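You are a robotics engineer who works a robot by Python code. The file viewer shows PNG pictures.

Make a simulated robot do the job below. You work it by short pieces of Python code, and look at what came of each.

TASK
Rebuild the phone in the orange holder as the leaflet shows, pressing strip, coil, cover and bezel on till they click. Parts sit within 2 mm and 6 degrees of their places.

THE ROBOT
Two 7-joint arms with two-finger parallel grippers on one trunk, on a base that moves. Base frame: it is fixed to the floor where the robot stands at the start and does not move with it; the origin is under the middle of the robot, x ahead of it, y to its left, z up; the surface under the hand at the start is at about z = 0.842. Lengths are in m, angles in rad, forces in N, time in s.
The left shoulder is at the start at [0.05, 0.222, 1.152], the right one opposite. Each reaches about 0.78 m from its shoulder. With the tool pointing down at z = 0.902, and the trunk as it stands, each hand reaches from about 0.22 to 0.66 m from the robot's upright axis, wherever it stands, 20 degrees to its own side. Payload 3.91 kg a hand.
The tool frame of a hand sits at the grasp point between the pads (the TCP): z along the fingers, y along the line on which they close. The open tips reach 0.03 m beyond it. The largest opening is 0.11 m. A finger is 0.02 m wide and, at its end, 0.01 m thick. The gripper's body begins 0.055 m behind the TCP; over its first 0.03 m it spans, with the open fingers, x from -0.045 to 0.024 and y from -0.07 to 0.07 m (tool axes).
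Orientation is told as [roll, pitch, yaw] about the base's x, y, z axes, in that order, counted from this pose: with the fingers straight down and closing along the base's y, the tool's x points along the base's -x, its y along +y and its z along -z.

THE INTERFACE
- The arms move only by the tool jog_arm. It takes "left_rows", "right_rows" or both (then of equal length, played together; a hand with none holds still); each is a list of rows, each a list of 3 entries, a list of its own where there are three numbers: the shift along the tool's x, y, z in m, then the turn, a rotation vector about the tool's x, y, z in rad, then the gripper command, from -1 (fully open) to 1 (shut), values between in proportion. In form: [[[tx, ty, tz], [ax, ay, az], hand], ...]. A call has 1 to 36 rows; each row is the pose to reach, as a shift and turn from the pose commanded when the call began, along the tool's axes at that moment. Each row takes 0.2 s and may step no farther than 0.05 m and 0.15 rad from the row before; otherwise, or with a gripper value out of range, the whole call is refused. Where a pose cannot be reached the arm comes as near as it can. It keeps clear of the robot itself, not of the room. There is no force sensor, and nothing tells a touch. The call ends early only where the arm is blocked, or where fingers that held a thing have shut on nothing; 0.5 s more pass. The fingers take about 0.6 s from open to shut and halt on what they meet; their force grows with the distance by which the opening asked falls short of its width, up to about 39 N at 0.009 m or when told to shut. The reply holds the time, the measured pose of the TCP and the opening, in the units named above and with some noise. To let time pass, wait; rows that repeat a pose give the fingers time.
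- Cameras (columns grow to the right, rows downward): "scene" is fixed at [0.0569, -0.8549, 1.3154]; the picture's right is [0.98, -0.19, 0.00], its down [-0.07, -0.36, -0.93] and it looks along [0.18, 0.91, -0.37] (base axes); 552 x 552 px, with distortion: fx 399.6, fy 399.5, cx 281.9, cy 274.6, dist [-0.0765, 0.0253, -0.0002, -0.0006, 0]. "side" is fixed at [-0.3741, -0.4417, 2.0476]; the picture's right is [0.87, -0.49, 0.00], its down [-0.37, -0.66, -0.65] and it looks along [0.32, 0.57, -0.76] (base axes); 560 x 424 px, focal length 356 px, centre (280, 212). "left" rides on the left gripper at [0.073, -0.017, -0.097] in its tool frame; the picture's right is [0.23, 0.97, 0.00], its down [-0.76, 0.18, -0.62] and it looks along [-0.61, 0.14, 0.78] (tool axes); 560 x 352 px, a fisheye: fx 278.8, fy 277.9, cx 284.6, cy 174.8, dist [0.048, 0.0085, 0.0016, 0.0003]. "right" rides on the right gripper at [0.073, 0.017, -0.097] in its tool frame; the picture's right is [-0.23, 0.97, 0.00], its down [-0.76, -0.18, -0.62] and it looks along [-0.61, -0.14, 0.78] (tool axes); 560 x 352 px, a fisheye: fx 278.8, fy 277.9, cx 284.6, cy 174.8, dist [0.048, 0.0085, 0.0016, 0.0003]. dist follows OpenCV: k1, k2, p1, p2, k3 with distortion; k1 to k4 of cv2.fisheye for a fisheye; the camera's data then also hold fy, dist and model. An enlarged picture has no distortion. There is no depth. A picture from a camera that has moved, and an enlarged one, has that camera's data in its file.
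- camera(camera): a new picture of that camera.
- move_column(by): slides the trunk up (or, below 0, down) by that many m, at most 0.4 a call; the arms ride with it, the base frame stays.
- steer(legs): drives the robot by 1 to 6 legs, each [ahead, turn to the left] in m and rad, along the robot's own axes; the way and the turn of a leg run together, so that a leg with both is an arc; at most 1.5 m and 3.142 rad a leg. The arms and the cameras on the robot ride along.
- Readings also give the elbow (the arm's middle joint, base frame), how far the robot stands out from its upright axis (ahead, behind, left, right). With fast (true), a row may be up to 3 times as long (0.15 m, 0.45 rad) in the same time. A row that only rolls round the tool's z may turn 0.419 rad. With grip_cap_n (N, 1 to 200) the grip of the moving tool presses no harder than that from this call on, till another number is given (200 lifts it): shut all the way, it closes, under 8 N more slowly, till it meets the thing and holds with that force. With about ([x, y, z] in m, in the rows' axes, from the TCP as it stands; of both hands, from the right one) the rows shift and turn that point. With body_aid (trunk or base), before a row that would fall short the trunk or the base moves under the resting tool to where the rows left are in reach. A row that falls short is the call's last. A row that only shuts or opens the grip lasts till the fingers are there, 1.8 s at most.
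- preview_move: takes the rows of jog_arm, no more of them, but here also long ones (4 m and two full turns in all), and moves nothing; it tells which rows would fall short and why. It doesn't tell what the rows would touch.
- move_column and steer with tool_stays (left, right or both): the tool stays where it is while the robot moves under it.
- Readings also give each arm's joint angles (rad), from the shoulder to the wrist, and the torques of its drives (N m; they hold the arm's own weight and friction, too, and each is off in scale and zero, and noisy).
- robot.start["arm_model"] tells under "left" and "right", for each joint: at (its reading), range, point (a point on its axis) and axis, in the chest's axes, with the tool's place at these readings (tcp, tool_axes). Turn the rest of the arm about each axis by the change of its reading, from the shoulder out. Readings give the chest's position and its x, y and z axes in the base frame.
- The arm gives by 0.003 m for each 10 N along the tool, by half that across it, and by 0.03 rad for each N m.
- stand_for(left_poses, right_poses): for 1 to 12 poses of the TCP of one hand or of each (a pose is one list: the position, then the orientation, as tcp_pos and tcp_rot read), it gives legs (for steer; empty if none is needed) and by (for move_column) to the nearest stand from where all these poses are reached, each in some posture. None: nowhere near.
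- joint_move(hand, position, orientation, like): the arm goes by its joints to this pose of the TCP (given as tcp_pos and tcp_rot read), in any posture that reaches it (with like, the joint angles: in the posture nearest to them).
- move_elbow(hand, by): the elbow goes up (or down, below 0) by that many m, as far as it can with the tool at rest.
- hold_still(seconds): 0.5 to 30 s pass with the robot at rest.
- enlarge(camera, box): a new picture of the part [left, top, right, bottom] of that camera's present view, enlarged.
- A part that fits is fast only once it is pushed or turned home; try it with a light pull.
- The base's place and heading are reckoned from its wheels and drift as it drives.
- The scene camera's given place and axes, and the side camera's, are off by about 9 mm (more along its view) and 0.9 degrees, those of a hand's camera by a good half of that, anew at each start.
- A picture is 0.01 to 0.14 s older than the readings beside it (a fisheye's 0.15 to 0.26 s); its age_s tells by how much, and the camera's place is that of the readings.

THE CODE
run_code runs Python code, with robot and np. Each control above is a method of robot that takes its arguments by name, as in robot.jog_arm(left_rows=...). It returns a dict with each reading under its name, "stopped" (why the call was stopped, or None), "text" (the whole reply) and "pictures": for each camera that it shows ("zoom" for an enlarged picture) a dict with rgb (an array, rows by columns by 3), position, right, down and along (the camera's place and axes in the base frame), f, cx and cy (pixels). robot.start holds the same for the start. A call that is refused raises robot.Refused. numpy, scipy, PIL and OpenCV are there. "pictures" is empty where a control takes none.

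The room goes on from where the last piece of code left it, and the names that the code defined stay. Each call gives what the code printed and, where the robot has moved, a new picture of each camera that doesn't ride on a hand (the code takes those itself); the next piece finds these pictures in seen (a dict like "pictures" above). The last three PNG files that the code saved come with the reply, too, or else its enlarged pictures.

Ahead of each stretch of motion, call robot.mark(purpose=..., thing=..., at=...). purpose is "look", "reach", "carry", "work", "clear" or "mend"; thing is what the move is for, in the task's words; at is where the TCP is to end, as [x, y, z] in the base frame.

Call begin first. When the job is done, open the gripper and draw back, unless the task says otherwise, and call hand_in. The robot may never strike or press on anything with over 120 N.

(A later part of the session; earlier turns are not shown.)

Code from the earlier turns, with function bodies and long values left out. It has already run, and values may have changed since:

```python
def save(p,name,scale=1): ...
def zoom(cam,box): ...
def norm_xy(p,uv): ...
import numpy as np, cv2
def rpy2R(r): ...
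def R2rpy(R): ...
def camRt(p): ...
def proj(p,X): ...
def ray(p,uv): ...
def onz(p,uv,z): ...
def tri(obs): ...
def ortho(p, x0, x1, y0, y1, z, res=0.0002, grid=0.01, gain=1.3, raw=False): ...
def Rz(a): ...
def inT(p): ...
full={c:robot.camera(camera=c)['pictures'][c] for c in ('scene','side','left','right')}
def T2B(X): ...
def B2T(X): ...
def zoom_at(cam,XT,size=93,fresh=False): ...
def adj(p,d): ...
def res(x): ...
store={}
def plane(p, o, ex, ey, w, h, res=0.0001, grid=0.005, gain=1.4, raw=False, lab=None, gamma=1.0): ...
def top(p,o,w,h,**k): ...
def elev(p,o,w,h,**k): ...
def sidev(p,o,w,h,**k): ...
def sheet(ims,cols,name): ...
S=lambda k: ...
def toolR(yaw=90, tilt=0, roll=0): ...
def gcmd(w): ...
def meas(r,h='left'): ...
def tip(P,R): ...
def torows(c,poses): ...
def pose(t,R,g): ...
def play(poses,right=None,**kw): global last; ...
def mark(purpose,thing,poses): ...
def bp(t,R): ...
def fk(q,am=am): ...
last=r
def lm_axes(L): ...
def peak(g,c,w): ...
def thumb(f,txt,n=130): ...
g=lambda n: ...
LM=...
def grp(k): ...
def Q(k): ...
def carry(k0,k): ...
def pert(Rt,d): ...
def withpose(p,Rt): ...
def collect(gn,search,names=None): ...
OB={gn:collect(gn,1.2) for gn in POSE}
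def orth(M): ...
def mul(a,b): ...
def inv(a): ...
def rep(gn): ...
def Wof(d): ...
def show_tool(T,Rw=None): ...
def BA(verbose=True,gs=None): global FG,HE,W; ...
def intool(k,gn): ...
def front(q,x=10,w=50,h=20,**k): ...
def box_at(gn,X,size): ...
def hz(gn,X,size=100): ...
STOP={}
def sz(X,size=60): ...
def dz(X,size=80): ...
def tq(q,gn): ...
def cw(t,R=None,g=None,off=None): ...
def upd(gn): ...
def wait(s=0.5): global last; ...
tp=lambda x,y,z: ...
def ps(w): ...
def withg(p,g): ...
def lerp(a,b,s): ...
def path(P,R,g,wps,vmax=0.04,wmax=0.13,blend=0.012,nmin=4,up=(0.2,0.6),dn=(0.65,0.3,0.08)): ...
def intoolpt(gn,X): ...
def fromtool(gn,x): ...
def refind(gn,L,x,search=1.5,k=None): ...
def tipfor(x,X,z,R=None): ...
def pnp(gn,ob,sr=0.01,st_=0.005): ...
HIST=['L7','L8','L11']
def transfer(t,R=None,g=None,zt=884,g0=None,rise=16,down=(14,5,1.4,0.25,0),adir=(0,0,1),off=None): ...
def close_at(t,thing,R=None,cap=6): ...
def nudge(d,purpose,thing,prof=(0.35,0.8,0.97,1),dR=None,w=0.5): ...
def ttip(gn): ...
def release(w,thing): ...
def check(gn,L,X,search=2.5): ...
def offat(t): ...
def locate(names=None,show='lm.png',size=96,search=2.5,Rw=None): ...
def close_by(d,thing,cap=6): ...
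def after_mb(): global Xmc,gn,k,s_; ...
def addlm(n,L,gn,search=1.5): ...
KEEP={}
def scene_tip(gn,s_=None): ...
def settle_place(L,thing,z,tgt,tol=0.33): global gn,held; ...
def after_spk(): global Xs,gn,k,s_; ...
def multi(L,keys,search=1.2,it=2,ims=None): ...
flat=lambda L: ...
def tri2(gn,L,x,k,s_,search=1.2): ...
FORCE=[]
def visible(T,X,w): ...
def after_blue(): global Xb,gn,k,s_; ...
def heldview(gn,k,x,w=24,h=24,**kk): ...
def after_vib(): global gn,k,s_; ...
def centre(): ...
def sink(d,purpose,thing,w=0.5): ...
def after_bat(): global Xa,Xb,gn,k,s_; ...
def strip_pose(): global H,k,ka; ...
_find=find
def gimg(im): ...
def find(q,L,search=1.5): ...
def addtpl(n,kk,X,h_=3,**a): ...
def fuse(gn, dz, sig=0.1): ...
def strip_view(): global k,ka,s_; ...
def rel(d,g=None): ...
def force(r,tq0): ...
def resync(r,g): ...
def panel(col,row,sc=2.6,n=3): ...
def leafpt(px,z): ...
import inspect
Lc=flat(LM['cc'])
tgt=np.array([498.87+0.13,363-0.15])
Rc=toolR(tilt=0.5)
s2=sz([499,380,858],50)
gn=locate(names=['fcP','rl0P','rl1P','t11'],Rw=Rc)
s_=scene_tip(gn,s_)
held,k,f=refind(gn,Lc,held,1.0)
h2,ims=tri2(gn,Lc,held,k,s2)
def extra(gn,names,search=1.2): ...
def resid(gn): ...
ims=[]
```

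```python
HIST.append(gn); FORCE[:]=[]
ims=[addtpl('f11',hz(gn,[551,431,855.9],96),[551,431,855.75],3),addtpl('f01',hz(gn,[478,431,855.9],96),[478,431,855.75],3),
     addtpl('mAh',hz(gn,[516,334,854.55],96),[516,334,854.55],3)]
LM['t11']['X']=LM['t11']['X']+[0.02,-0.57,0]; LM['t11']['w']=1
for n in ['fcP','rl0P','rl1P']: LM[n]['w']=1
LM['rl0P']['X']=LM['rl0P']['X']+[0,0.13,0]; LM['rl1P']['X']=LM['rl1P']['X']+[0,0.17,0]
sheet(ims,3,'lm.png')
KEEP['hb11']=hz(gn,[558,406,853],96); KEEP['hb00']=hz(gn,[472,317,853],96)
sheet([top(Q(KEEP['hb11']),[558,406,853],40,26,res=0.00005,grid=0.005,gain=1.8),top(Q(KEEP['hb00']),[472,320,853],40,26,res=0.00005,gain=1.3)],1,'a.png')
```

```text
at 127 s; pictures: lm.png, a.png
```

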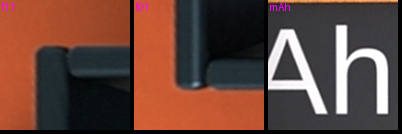

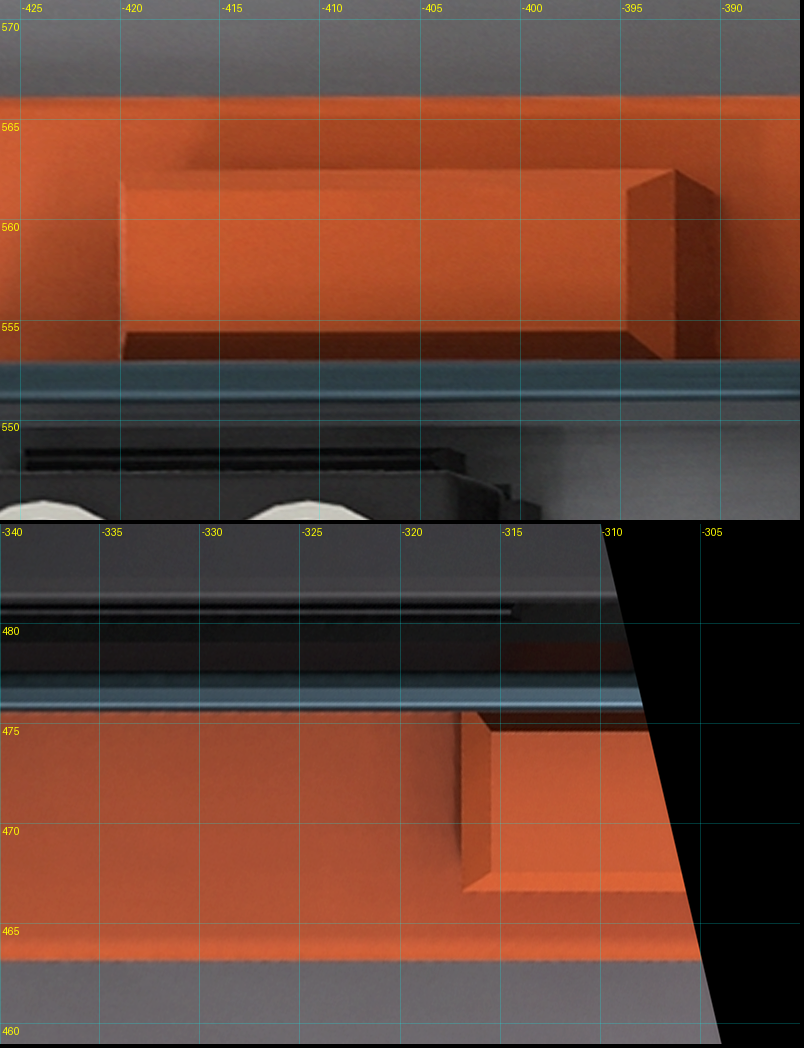

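```python
addtpl('hb11',KEEP['hb11'],[558,395.5,853],4.2,w=2); addtpl('hb00',KEEP['hb00'],[471,315,853],4.2,w=2)
e=fromtool(gn,held)[:2]-tgt
sink(np.r_[-e,856.5-ttip(gn)[2]],'carry','coil')
FORCE[:]=['f01','f11']
gn=locate(names=['fcP','t11','f11','f01','mAh','hb11','hb00'],Rw=Rc); HIST.append(gn); s_=scene_tip(gn); resid(gn)
held,k,f=refind(gn,Lc,held,1.0); print(held,'err',fromtool(gn,held)[:2]-tgt)
print('far corners',fromtool(gn,held+[-51,17.5,0.5]),fromtool(gn,held+[-51,-17.5,0.5]))
s2=sz([499,380,858],50); save(s2,'b.png',2); save(full['left'],'a.png',2)
```

```text
t 128.1 stopped None cmd tip [495.59 385.57 861.27] meas-cmd [-0.54 -0.42 -0.17] rot(deg) [-0.07  0.06 -0.01] w 0.0347
t 128.6 meas-cmd [-0.51 -0.51 -0.17] w 0.0347
L69 ['f01', 'f11', 'fcP', 'hb00', 'hb11', 'mAh', 't11'] rms mm 0.029 sd [0.04 0.04 0.07]
tip [499.77 386.41 856.53] rot deg [ 0.07  0.01 -0.04]
true-cmd [ 4.18  0.84 -4.74] [-0.13 -0.04  0.03]
scene says tip higher by [(0.11, 4.2), (-0.98, 2.7)]
  fcP [ 0.05 -0.01]  t11 [-0.02 -0.03]  hb11 [ 0.   -0.11]  f11 [-0.04  0.04]  f01 [0.01 0.05]  mAh [ 0. -0.]  hb00 [-0. -0.]
held [499.69 362.63 858.42] moved [-0.03  0.01  0.  ] [6.13] True
[23.7539  0.0582 27.8801] err [ 0.6916 -0.2152]
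far corners [482.2311 413.6508 858.4242] [517.2311 413.6237 858.4201]
at 129 s; pictures: scene, side, lm.png, b.png, a.png
```

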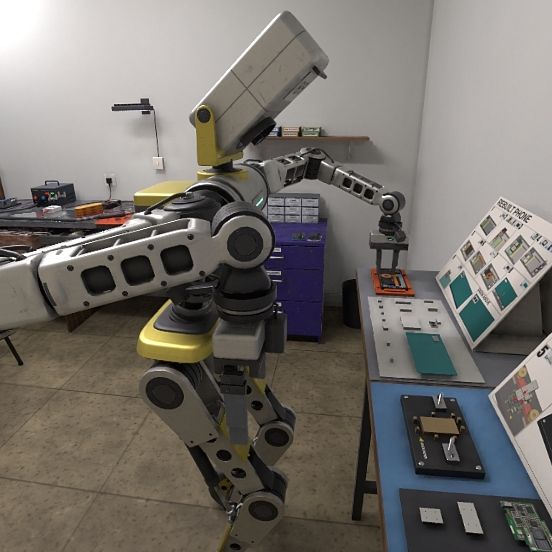

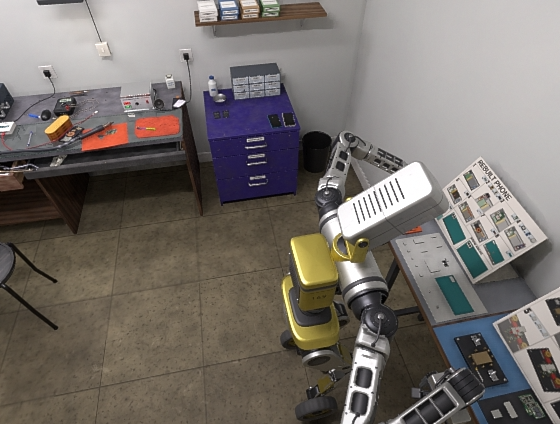

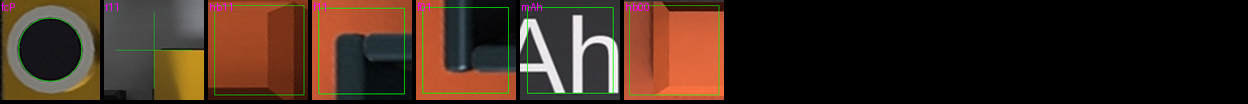

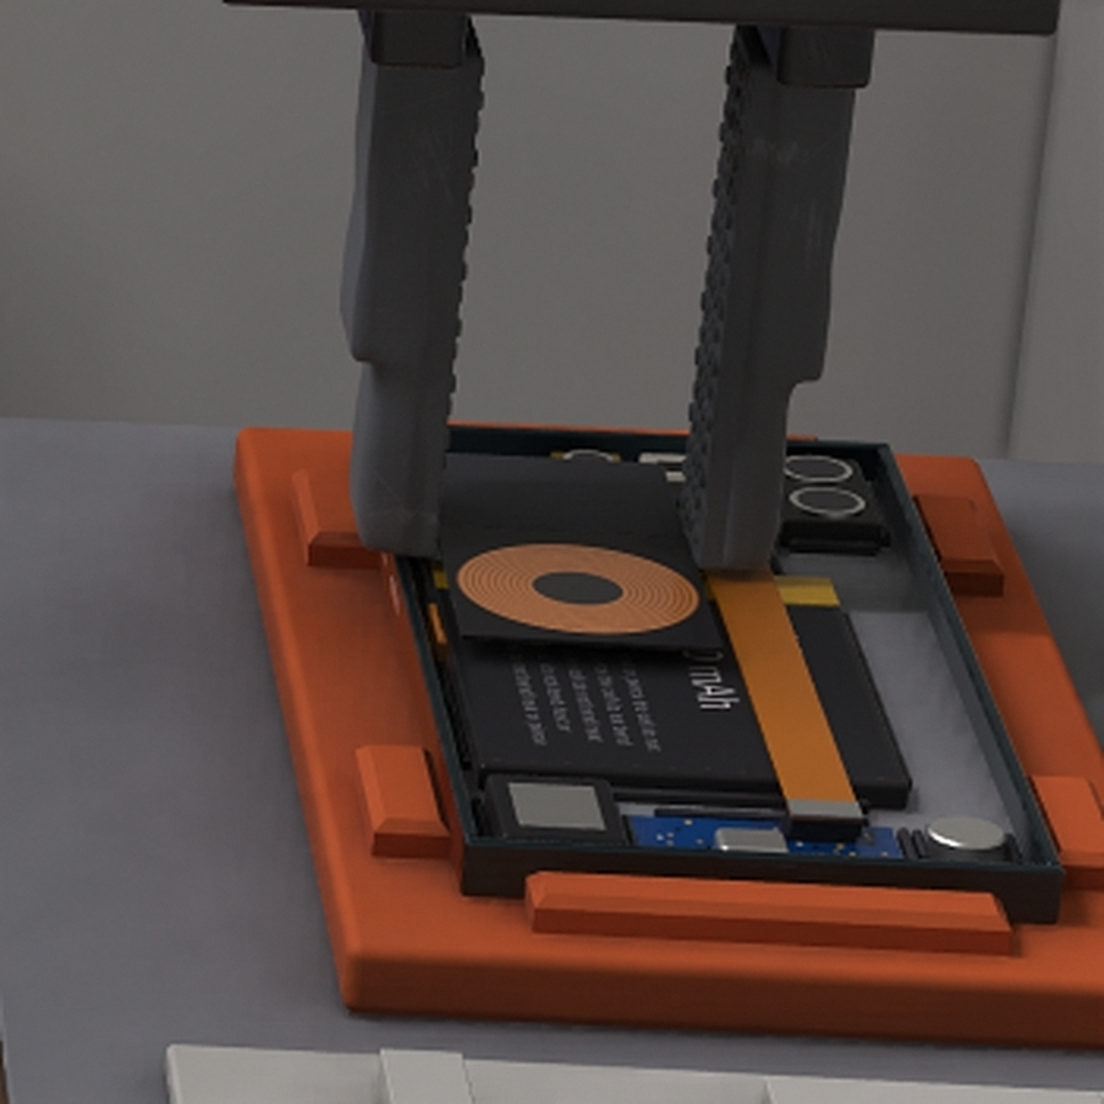

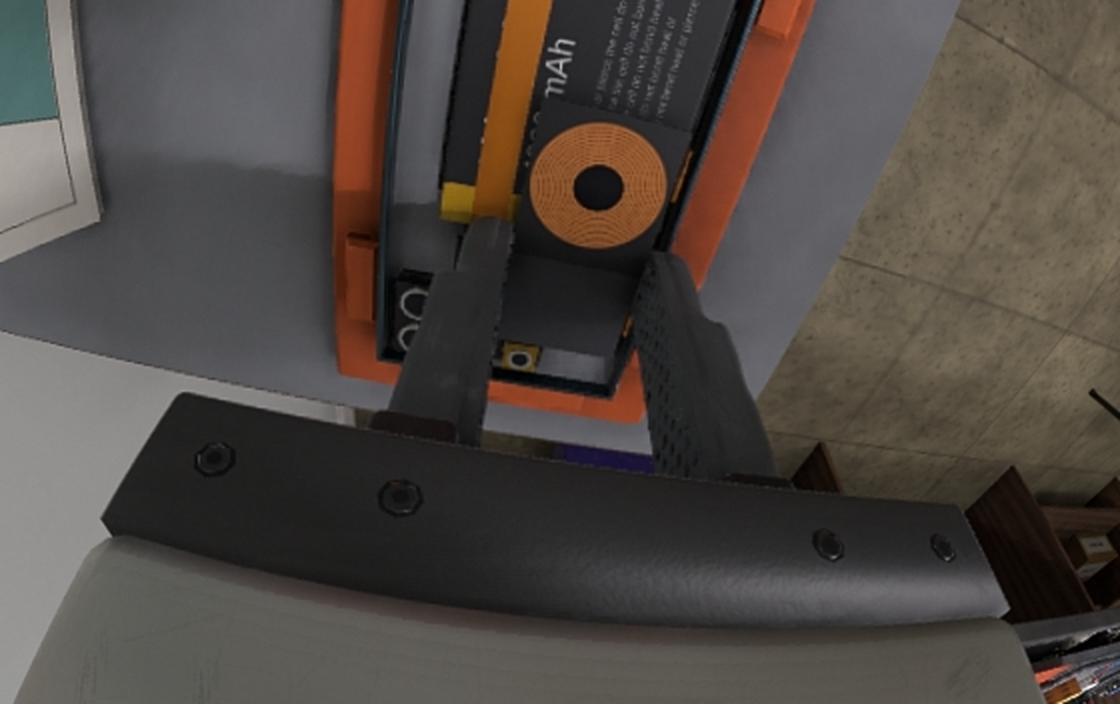

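```python
nudge([-0.6,0.15,-0.3],'carry','coil')
gn=locate(names=['fcP','t11','f11','f01','mAh','hb11','hb00'],Rw=Rc,show=None); HIST.append(gn); s_=scene_tip(gn); resid(gn)
held,k,f=refind(gn,Lc,held,1.0); print(held,'err',fromtool(gn,held)[:2]-tgt)
print('far corners',fromtool(gn,held+[-51,17.5,0.5]),fromtool(gn,held+[-51,-17.5,0.5]))
ims=[]
for X in ([481,402,855.5],[481,356,855.5]):
    kk=hz(gn,X,80); ims.append(top(Q(kk),X,30,14,res=0.00005,grid=0.002,gain=2.4)); ims.append(top(Q(kk),X[:2]+[fromtool(gn,held)[2]-0.2],30,14,res=0.00005,grid=0.002,gain=2.4))
sheet(ims,2,'a.png')
```

```text
t 129.5 stopped None cmd tip [494.99 385.72 860.97] meas-cmd [ 0.5  -0.32 -1.77] rot(deg) [-0.07  0.06 -0.01] w 0.0347
t 130.0 meas-cmd [ 0.5  -0.32 -1.77] w 0.0347
L70 ['f01', 'f11', 'fcP', 'hb00', 'hb11', 'mAh', 't11'] rms mm 0.036 sd [0.04 0.04 0.08]
tip [498.97 386.26 856.18] rot deg [-0.01  0.02 -0.01]
true-cmd [ 3.98  0.54 -4.79] [-0.21 -0.03  0.06]
scene says tip higher by [(-0.02, 3.7), (0.09, 2.4)]
  fcP [-0.06  0.02]  t11 [-0.02  0.02]  hb11 [-0.06 -0.01]  f11 [ 0.05 -0.06]  fcP [-0.03 -0.  ]  f01 [0.06 0.  ]  mAh [0.03 0.01]  hb00 [-0.06 -0.02]
held [498.94 362.47 858.1 ] moved [ 0.03 -0.01  0.  ] [6.13] True
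[23.7655  0.0292 27.88  ] err [-0.0572 -0.3762]
far corners [481.4479 413.478  858.0401] [516.4479 413.4745 858.0284]
at 130 s; pictures: scene, side, a.png
```

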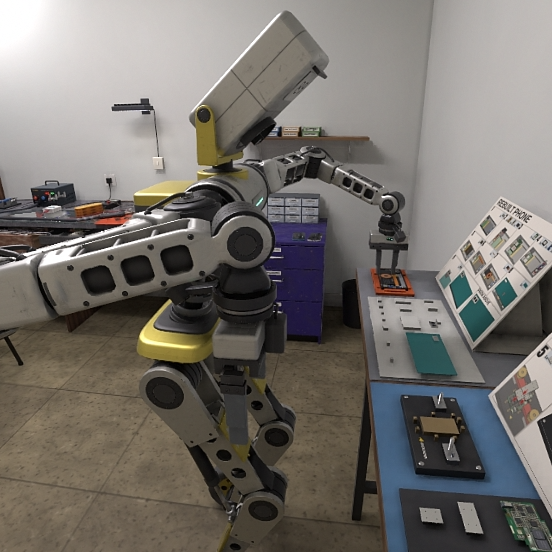

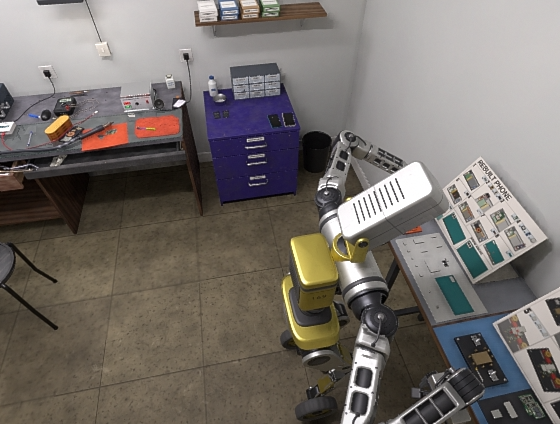

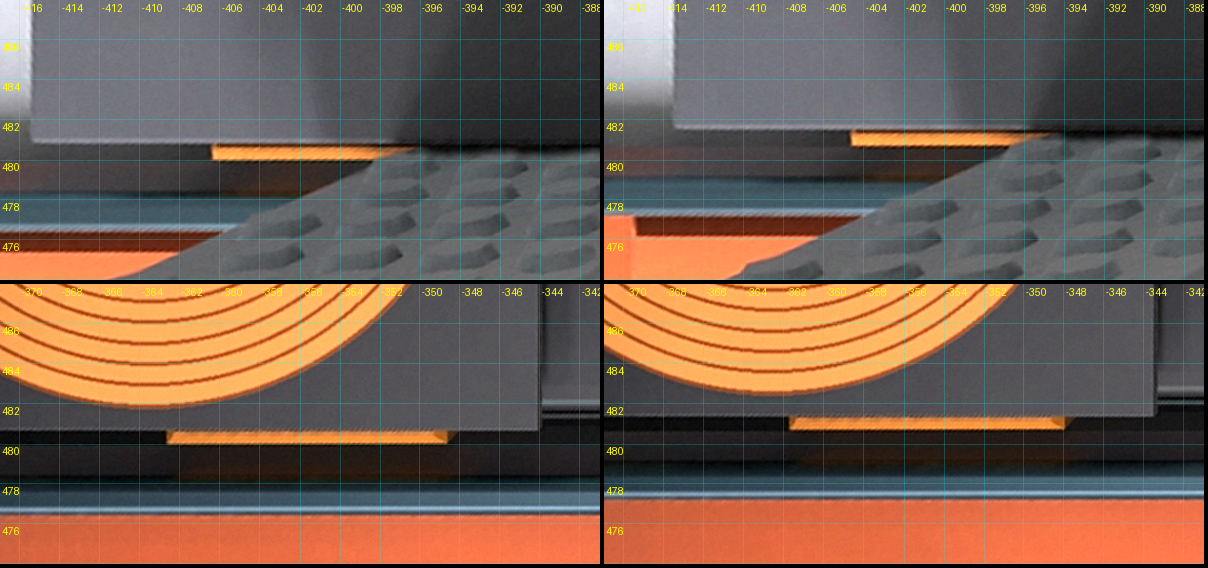

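```python
release(41,'coil'); wait(0.5)
gn=locate(names=['fcP','t11','f11','f01','mAh','hb11','hb00'],Rw=Rc,show=None); resid(gn)
k,s_,Xc=check(gn,Lc,[498.94,362.5,855.2]); print(Xc)
ims=[]
for X in ([484,405,855.2],[484,353,855.2],[500,412,855.2],[512,350,855.2]):
    kk=hz(gn,X,90); ims.append(top(Q(kk),X,28,24,res=0.00005,grid=0.002,gain=2.4))
sheet(ims,2,'a.png'); s2=sz([499,380,855],40); save(s2,'b.png',2)
```

```text
t 130.6 stopped None cmd tip [494.99 385.72 860.97] meas-cmd [ 0.4  -0.35 -1.67] rot(deg) [-0.07  0.06 -0.01] w 0.0407
t 131.1 meas-cmd [ 0.4  -0.35 -1.67] w 0.0407
L71 ['f01', 'f11', 'fcP', 'hb00', 'hb11', 'mAh', 't11'] rms mm 0.037 sd [0.04 0.04 0.07]
tip [498.95 386.18 856.23] rot deg [-0.03  0.04 -0.03]
true-cmd [ 3.96  0.46 -4.74] [-0.23 -0.01  0.04]
  fcP [-0.06  0.02]  t11 [-0.04  0.03]  hb11 [-0.   -0.05]  f11 [ 0.05 -0.06]  fcP [-0.04  0.  ]  f01 [0.06 0.  ]  mAh [0.03 0.01]  hb00 [-0.03 -0.03]
hand d [-0.35  0.86  0.  ] [6.2] True scene d [0.44 3.18 0.  ] False tri-X [-0.07  0.38  1.15]
[498.5899 363.3599 855.2   ]
at 131 s; pictures: scene, side, a.png, b.png
```

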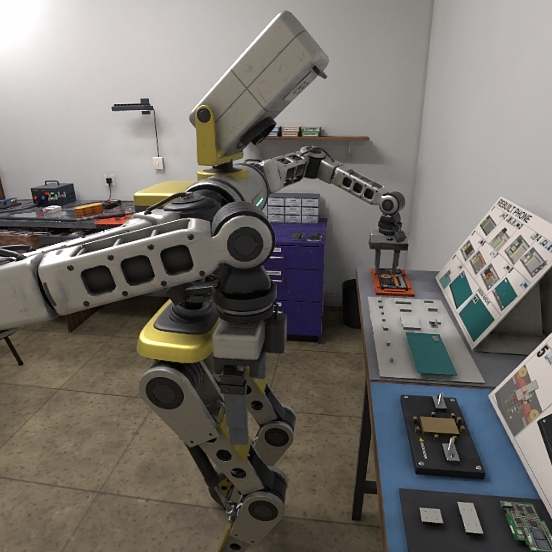

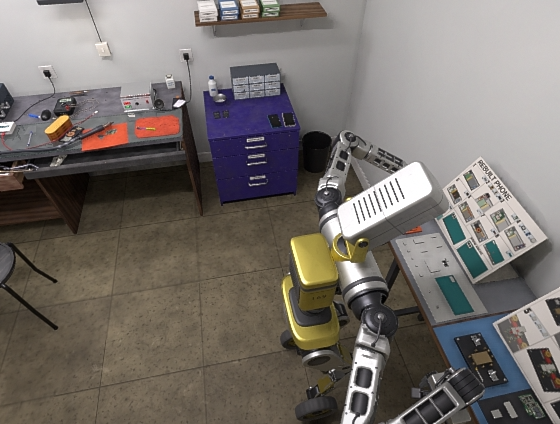

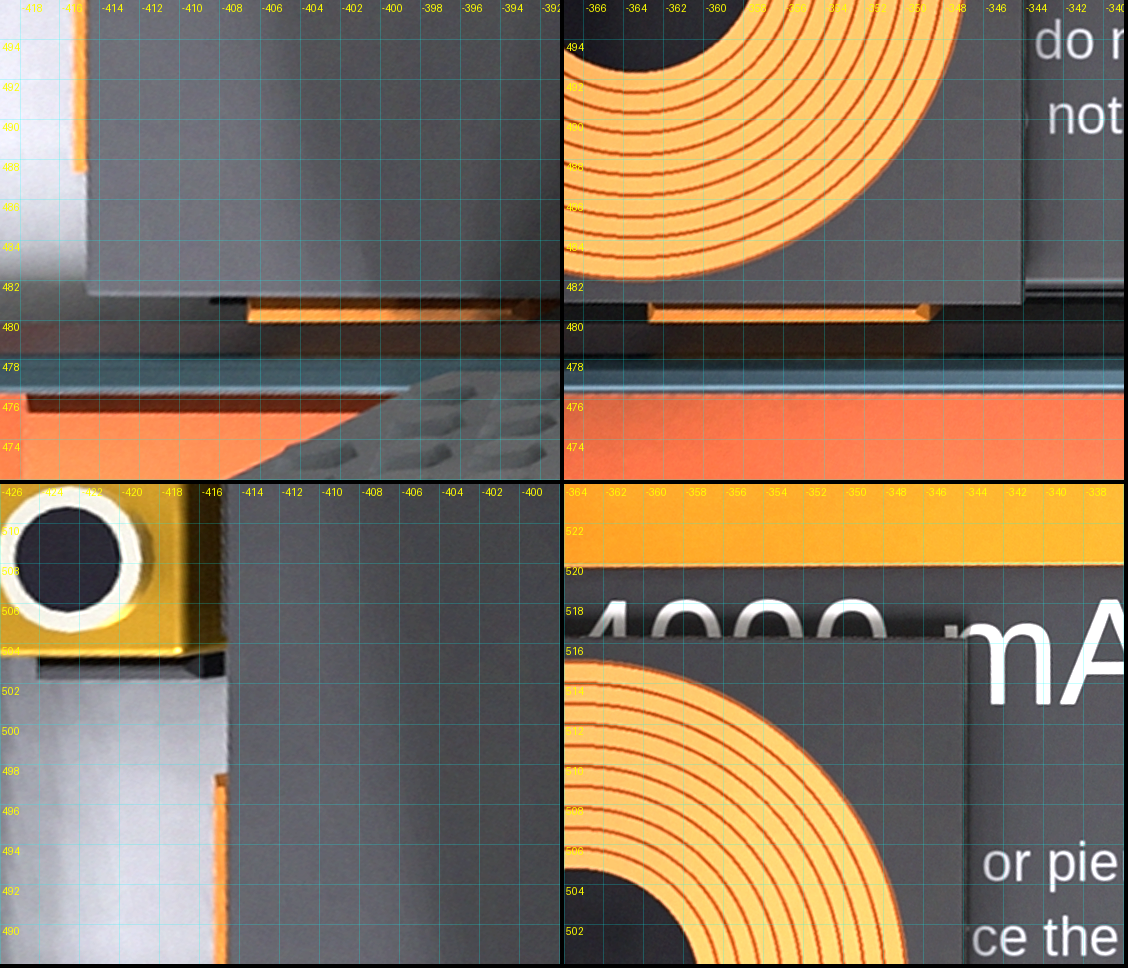

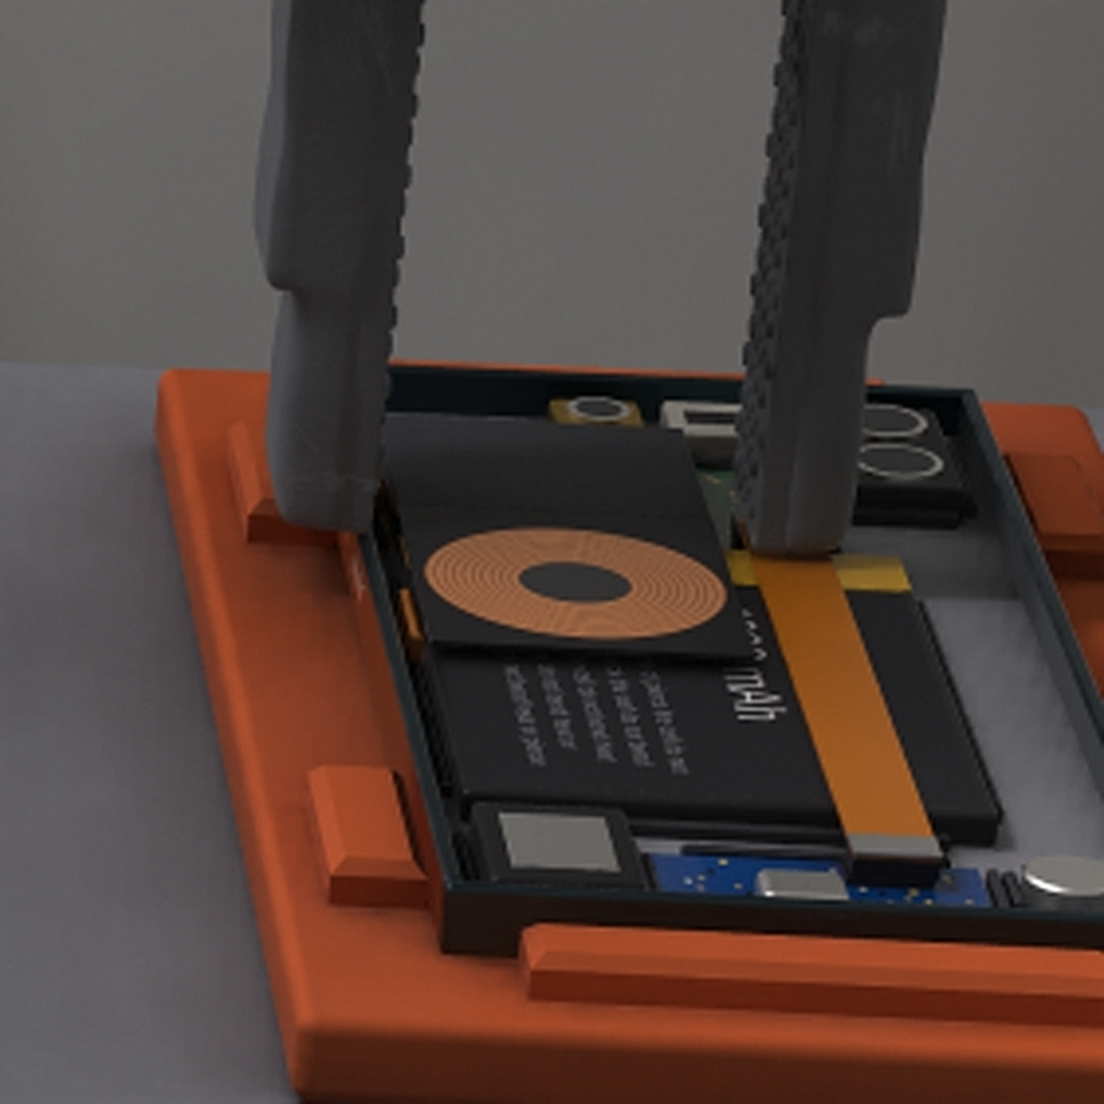

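```python
k,s_,Xc=check(gn,Lc,[498.8,362.8,856.6],1.5); print(Xc)
s3=sz([499,350,855],24); s4=sz([499,410,855],24)
def frontv(q,v,u0,z0,w,h,**kw_): return plane(q,np.array([u0,v,z0])/1000,[1,0,0],[0,0,1],w/1000,h/1000,**kw_)
sheet([frontv(s2,343.7,501,855.5,54,8,res=0.00005,grid=0.002,gain=3),frontv(s2,413.7,501,855.5,54,8,res=0.00005,grid=0.002,gain=3),frontv(s2,381.7,501,855.5,54,8,res=0.00005,grid=0.002,gain=3)],1,'a.png')
save(s3,'b.png',2)
```

```text
hand d [-0.01  0.02  0.  ] [6.13] True scene d [0.06 0.46 0.  ] True tri-X [ 0.   -0.05  0.2 ]
[498.785  362.8203 856.6   ]
at 131 s; pictures: a.png, b.png
```

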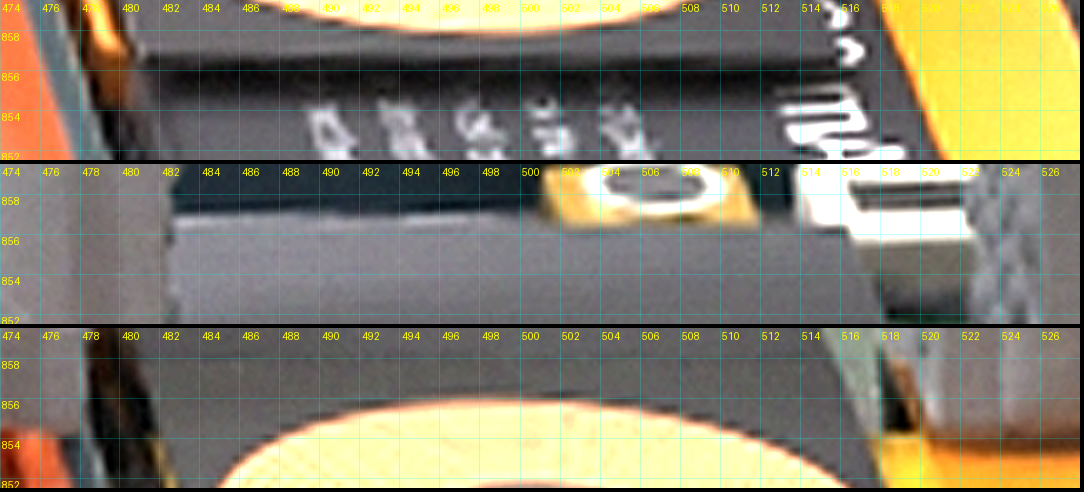

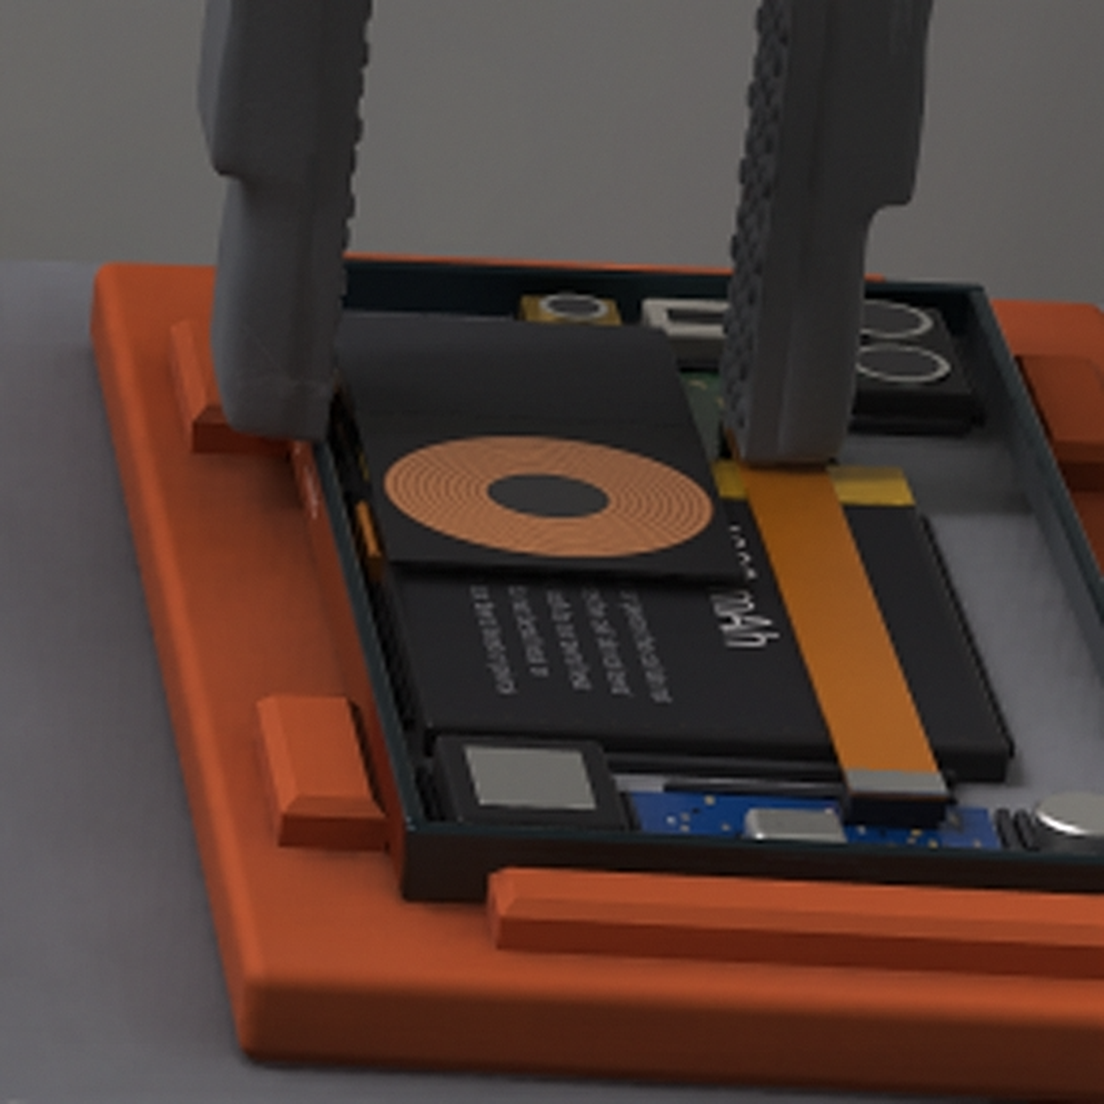

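```python
tq0=np.array(last['left_joint torques']); t0=ttip(gn)
d=np.array([498.85,379.5,0])-np.r_[t0[:2],0]
pl=[rel([0,0,1.5]),rel([0,0,4.5]),rel(d*0.35+[0,0,6],0),rel(d*0.75+[0,0,6],0),rel(d+[0,0,5],0),rel(d+[0,0,3.5],0),rel(d+[0,0,2],0)]
mark('reach','coil',pl); play(pl,grip_cap_n=20)
tq0=np.array(last['left_joint torques'])
pl=[rel([0,0,-h]) for h in (1.5,3.5,6,8.5,11,13,14.2,14.5)]
mark('work','coil',pl); play(pl); force(last,tq0)
gn=locate(names=['fcP','t11','f11','f01','mAh','hb11','hb00','rl0P','rl1P'],Rw=Rc); resid(gn)
s2=sz([499,380,855],40); save(s2,'b.png',2)
sheet([frontv(s2,343.9,501,855.5,54,8,res=0.00005,grid=0.002,gain=3),frontv(s2,413.9,501,855.5,54,8,res=0.00005,grid=0.002,gain=3)],1,'a.png')
k,s_,Xc=check(gn,Lc,[498.85,362.9,855.4],1.5); print(Xc)
```

```text
t 133.0 stopped None cmd tip [494.89 379.04 862.97] meas-cmd [ 0.27  0.41 -1.67] rot(deg) [ 0.04  0.06 -0.01] w 0.0048
t 134.7 stopped None cmd tip [494.89 379.04 848.47] meas-cmd [-1.06 -0.88 11.33] rot(deg) [ 0.04  0.01 -0.01] w 0.0
force by hand (robot axes) [  6.3  -1.8 -22. ] resid [ 0.14 -0.11 -0.2   0.   -0.11  0.01 -0.01]
L72 ['f11', 'hb00', 'hb11', 'mAh', 'rl0P', 'rl1P', 't11'] rms mm 0.037 sd [0.05 0.05 0.1 ]
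tip [498.68 378.79 855.63] rot deg [ 0.22 -0.01  0.  ]
true-cmd [ 3.79 -0.25  7.16] [ 0.02 -0.06  0.07]
  t11 [-0.05  0.03]  hb11 [-0.04 -0.09]  rl0P [-0.03  0.01]  f11 [ 0.05 -0.04]  rl0P [-0.01  0.01]  rl1P [ 0.06 -0.01]  mAh [0.02 0.03]  hb00 [-0.02 -0.08]
hand d [-0.06  0.11  0.  ] [6.14] True scene d [0.03 0.34 0.  ] True tri-X [-0.03  0.05  0.12]
[498.7889 363.0103 855.4   ]
at 135 s; pictures: scene, side, lm.png, b.png, a.png
```

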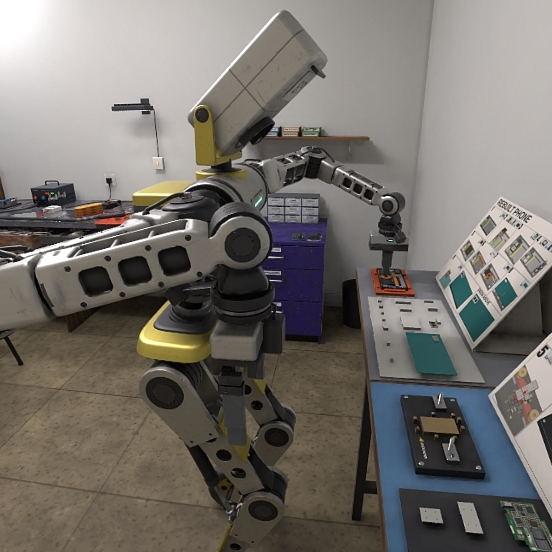

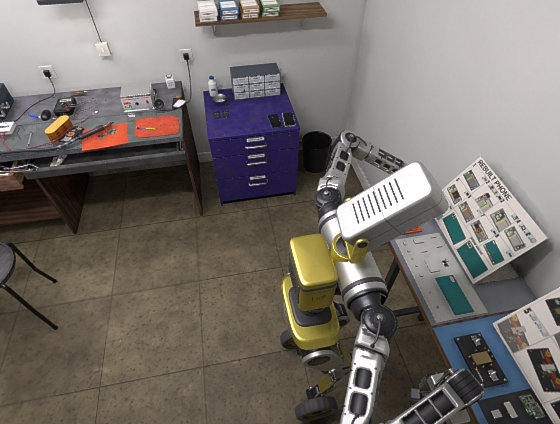

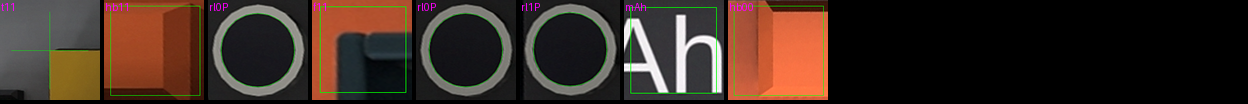

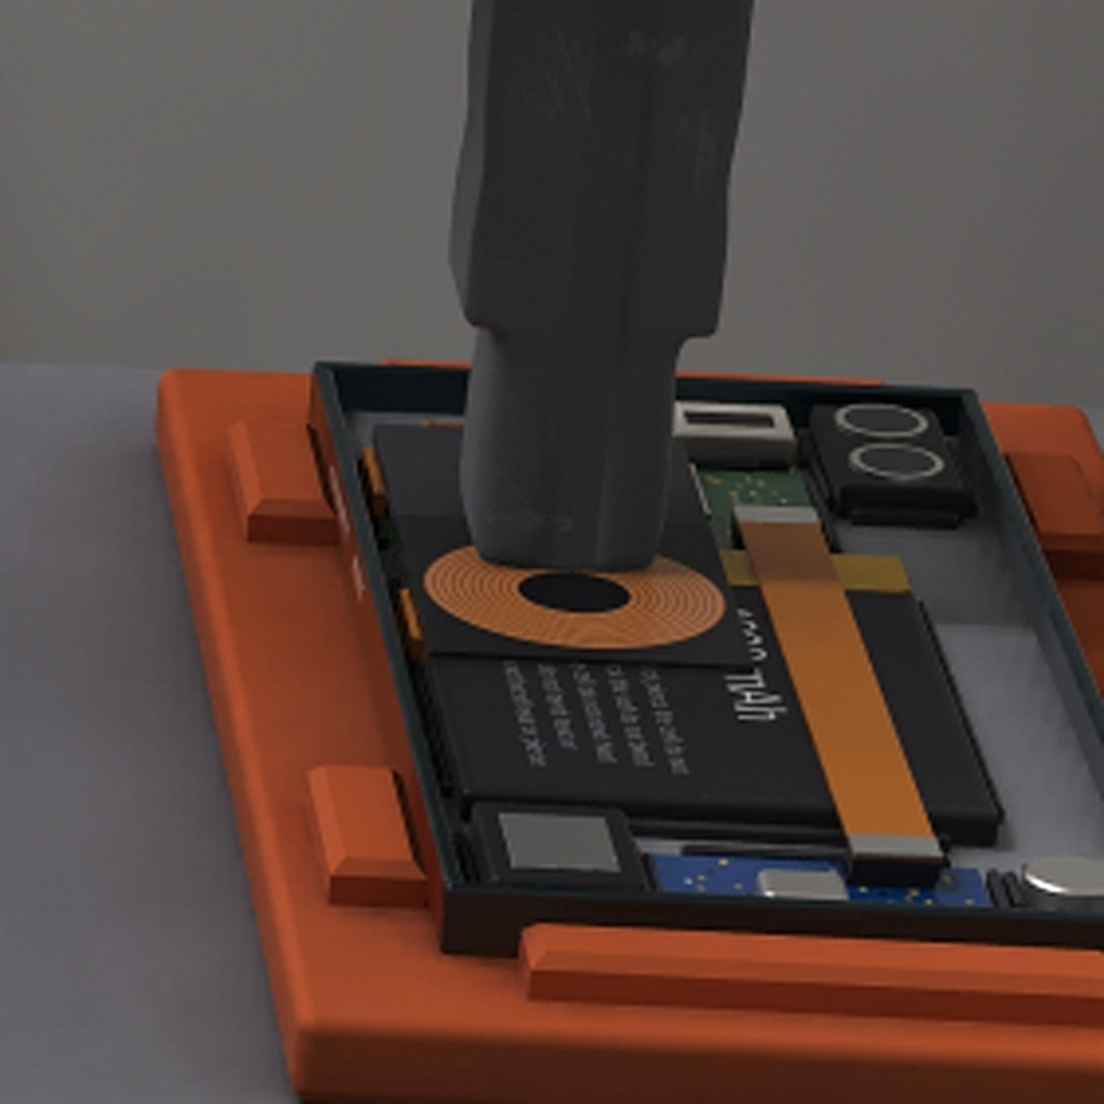

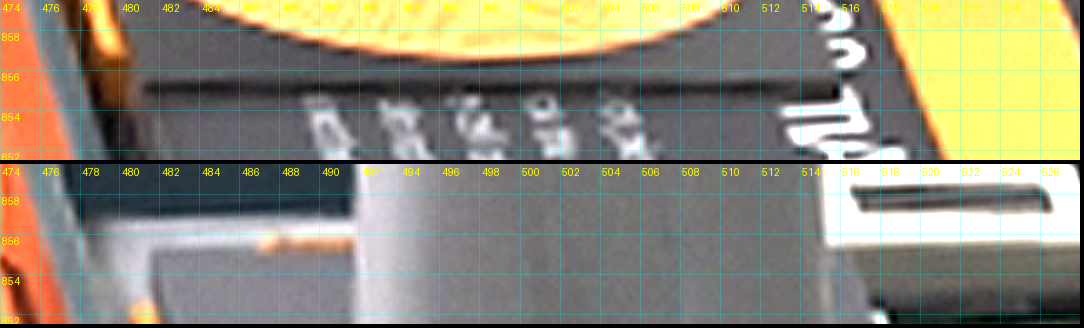

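```python
ims=[]
X=np.array([524.5,298.5,855.4])
for g_ in ['L58','L59','L60','L61','L62','L63']:
    for k_ in store:
        if grp(k_)==g_:
            uv=proj(Q(k_),X/1000); h,w=store[k_]['rgb'].shape[:2]
            if 40<uv[0]<w-40 and 40<uv[1]<h-40:
                im=top(Q(k_),X,14,14,res=0.00005,grid=0.002,gain=1.6); from PIL import ImageDraw; ImageDraw.Draw(im).text((100,260),k_,fill=(255,0,255)); ims.append(im)
sheet(ims,4,'a.png')
s3=sz([524,300,854],24); s4=sz([524,388,854],24)
sheet([frontv(s3,296.5,524.5,854,40,12,res=0.00004,grid=0.002,gain=2.5),frontv(s4,386.5,524.5,854,40,12,res=0.00004,grid=0.002,gain=2.5)],1,'b.png')
```

```text
at 135 s; pictures: a.png, b.png
```

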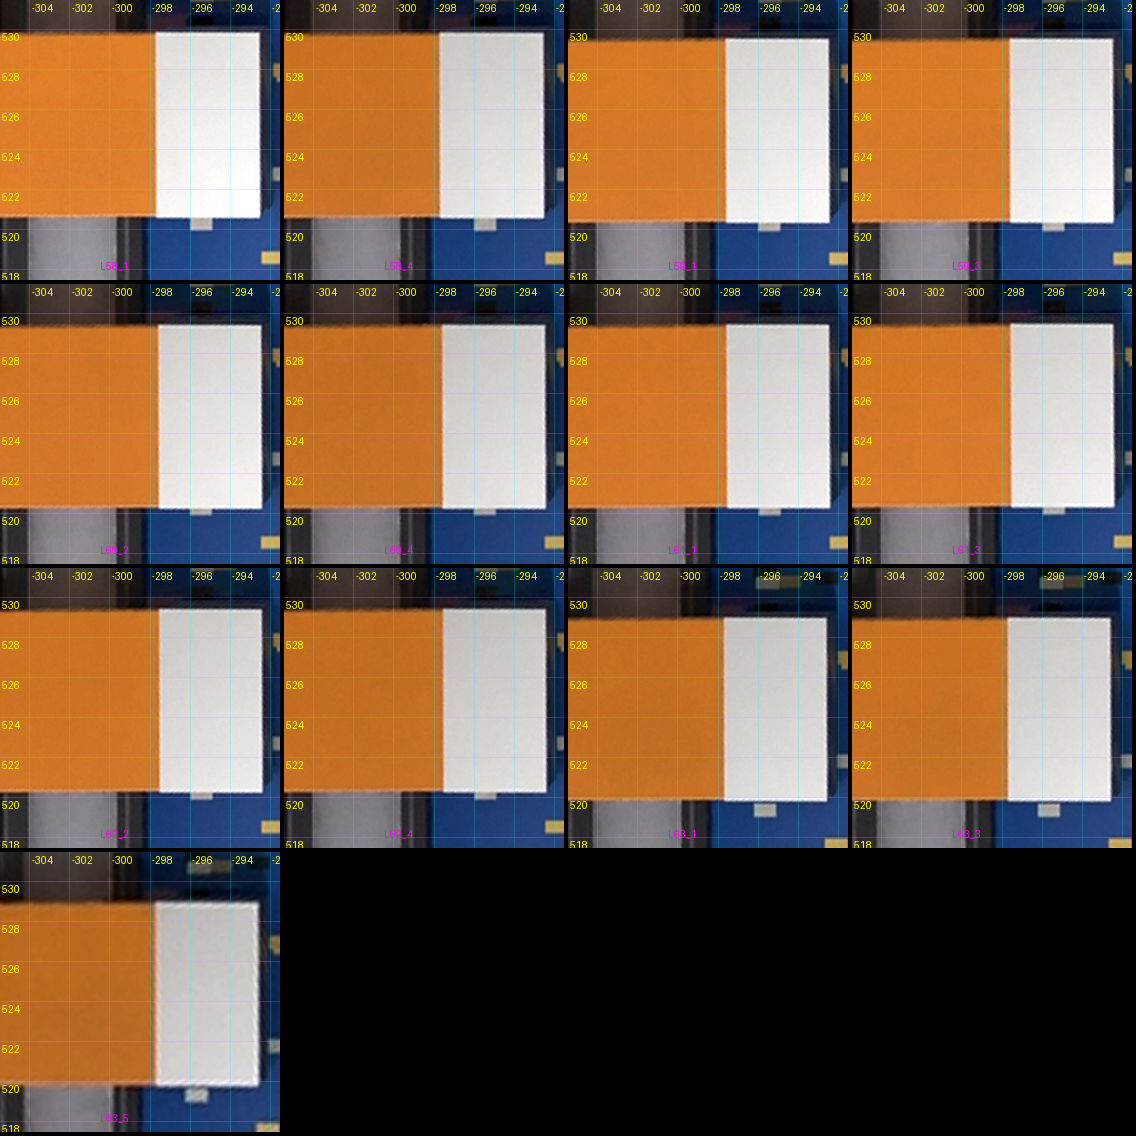

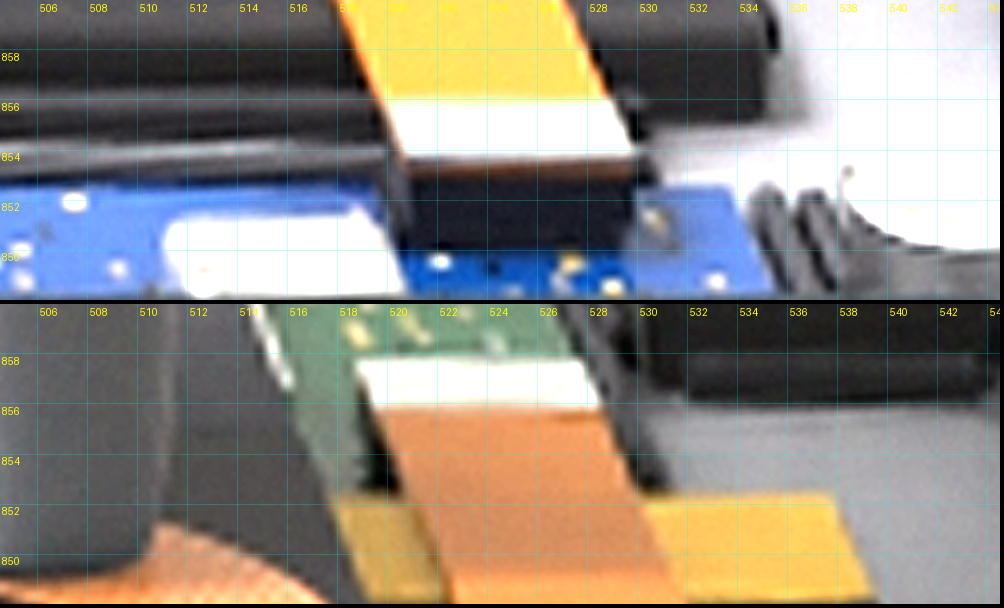

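```python
for g_ in ['L55','L56','L57','L58','L59','L60','L61','L62','L63']:
    c=STOP[g_][0]; print(g_,np.round(ttip(g_),2),np.round(ttip(g_)-tip(*c[:2]),2),STOP[g_][1]['left_grip_width'],STOP[g_][1]['t'])
for n in ['sh0','sh1','rib','mcP','bcP']: print(n,LM[n])
ims=[]
for X in ([484,405,855.3],[484,353,855.3],[516,405,855.3],[512,350,855.3]):
    kk=hz(gn,X,90); ims.append(top(Q(kk),X,28,24,res=0.00005,grid=0.002,gain=2.4))
sheet(ims,2,'a.png'); save(full['left'],'b.png',2)
```

```text
L55 [468.26 -58.94 848.97] [ 4.14 -0.46 -3.06] 0.0195 96.4
L56 [524.87 341.42 862.58] [ 4.46  0.5  -1.81] 0.0083 102.5
L57 [524.35 341.67 861.43] [ 3.94  0.75 -2.96] 0.0083 102.5
L58 [525.23 341.43 855.59] [ 4.71  0.49 -2.57] 0.0083 104.2
L59 [524.84 341.45 855.03] [ 4.59  0.46 -3.03] 0.0083 105.1
L60 [524.63 342.24 855.08] [ 4.38  1.24 -2.98] 0.0144 105.7
L61 [524.78 340.64 855.82] [ 4.54 -0.36  3.54] 0.0 109.2
L62 [524.23 342.55 854.93] [ 3.98  1.55 -2.77] 0.0158 112.7
L63 [524.23 342.55 854.93] [ 3.98  1.55 -2.77] 0.0081 114.2
sh0 {'k': 'rect', 's': (np.float64(18.15), np.float64(25.16)), 'X': array([492.8876, 399.976 , 852.5   ])}
sh1 {'k': 'rect', 's': (np.float64(14.14), np.float64(16.11)), 'X': array([510.9532, 404.3907, 852.5   ])}
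rib {'k': 'cor', 's': (1, 1), 'X': array([538.715 , 286.3309, 850.5   ]), 'len': 4, 'ch': (0.6, 0.6, 0.6), 'sg': -1}
mcP {'k': 'rect', 's': (7.36, 2.13), 'X': array([524.3 , 390.04, 852.55])}
bcP {'k': 'rect', 's': (7.37, 2.14), 'X': array([524.95, 295.17, 852.55])}
at 135 s; pictures: a.png, b.png
```

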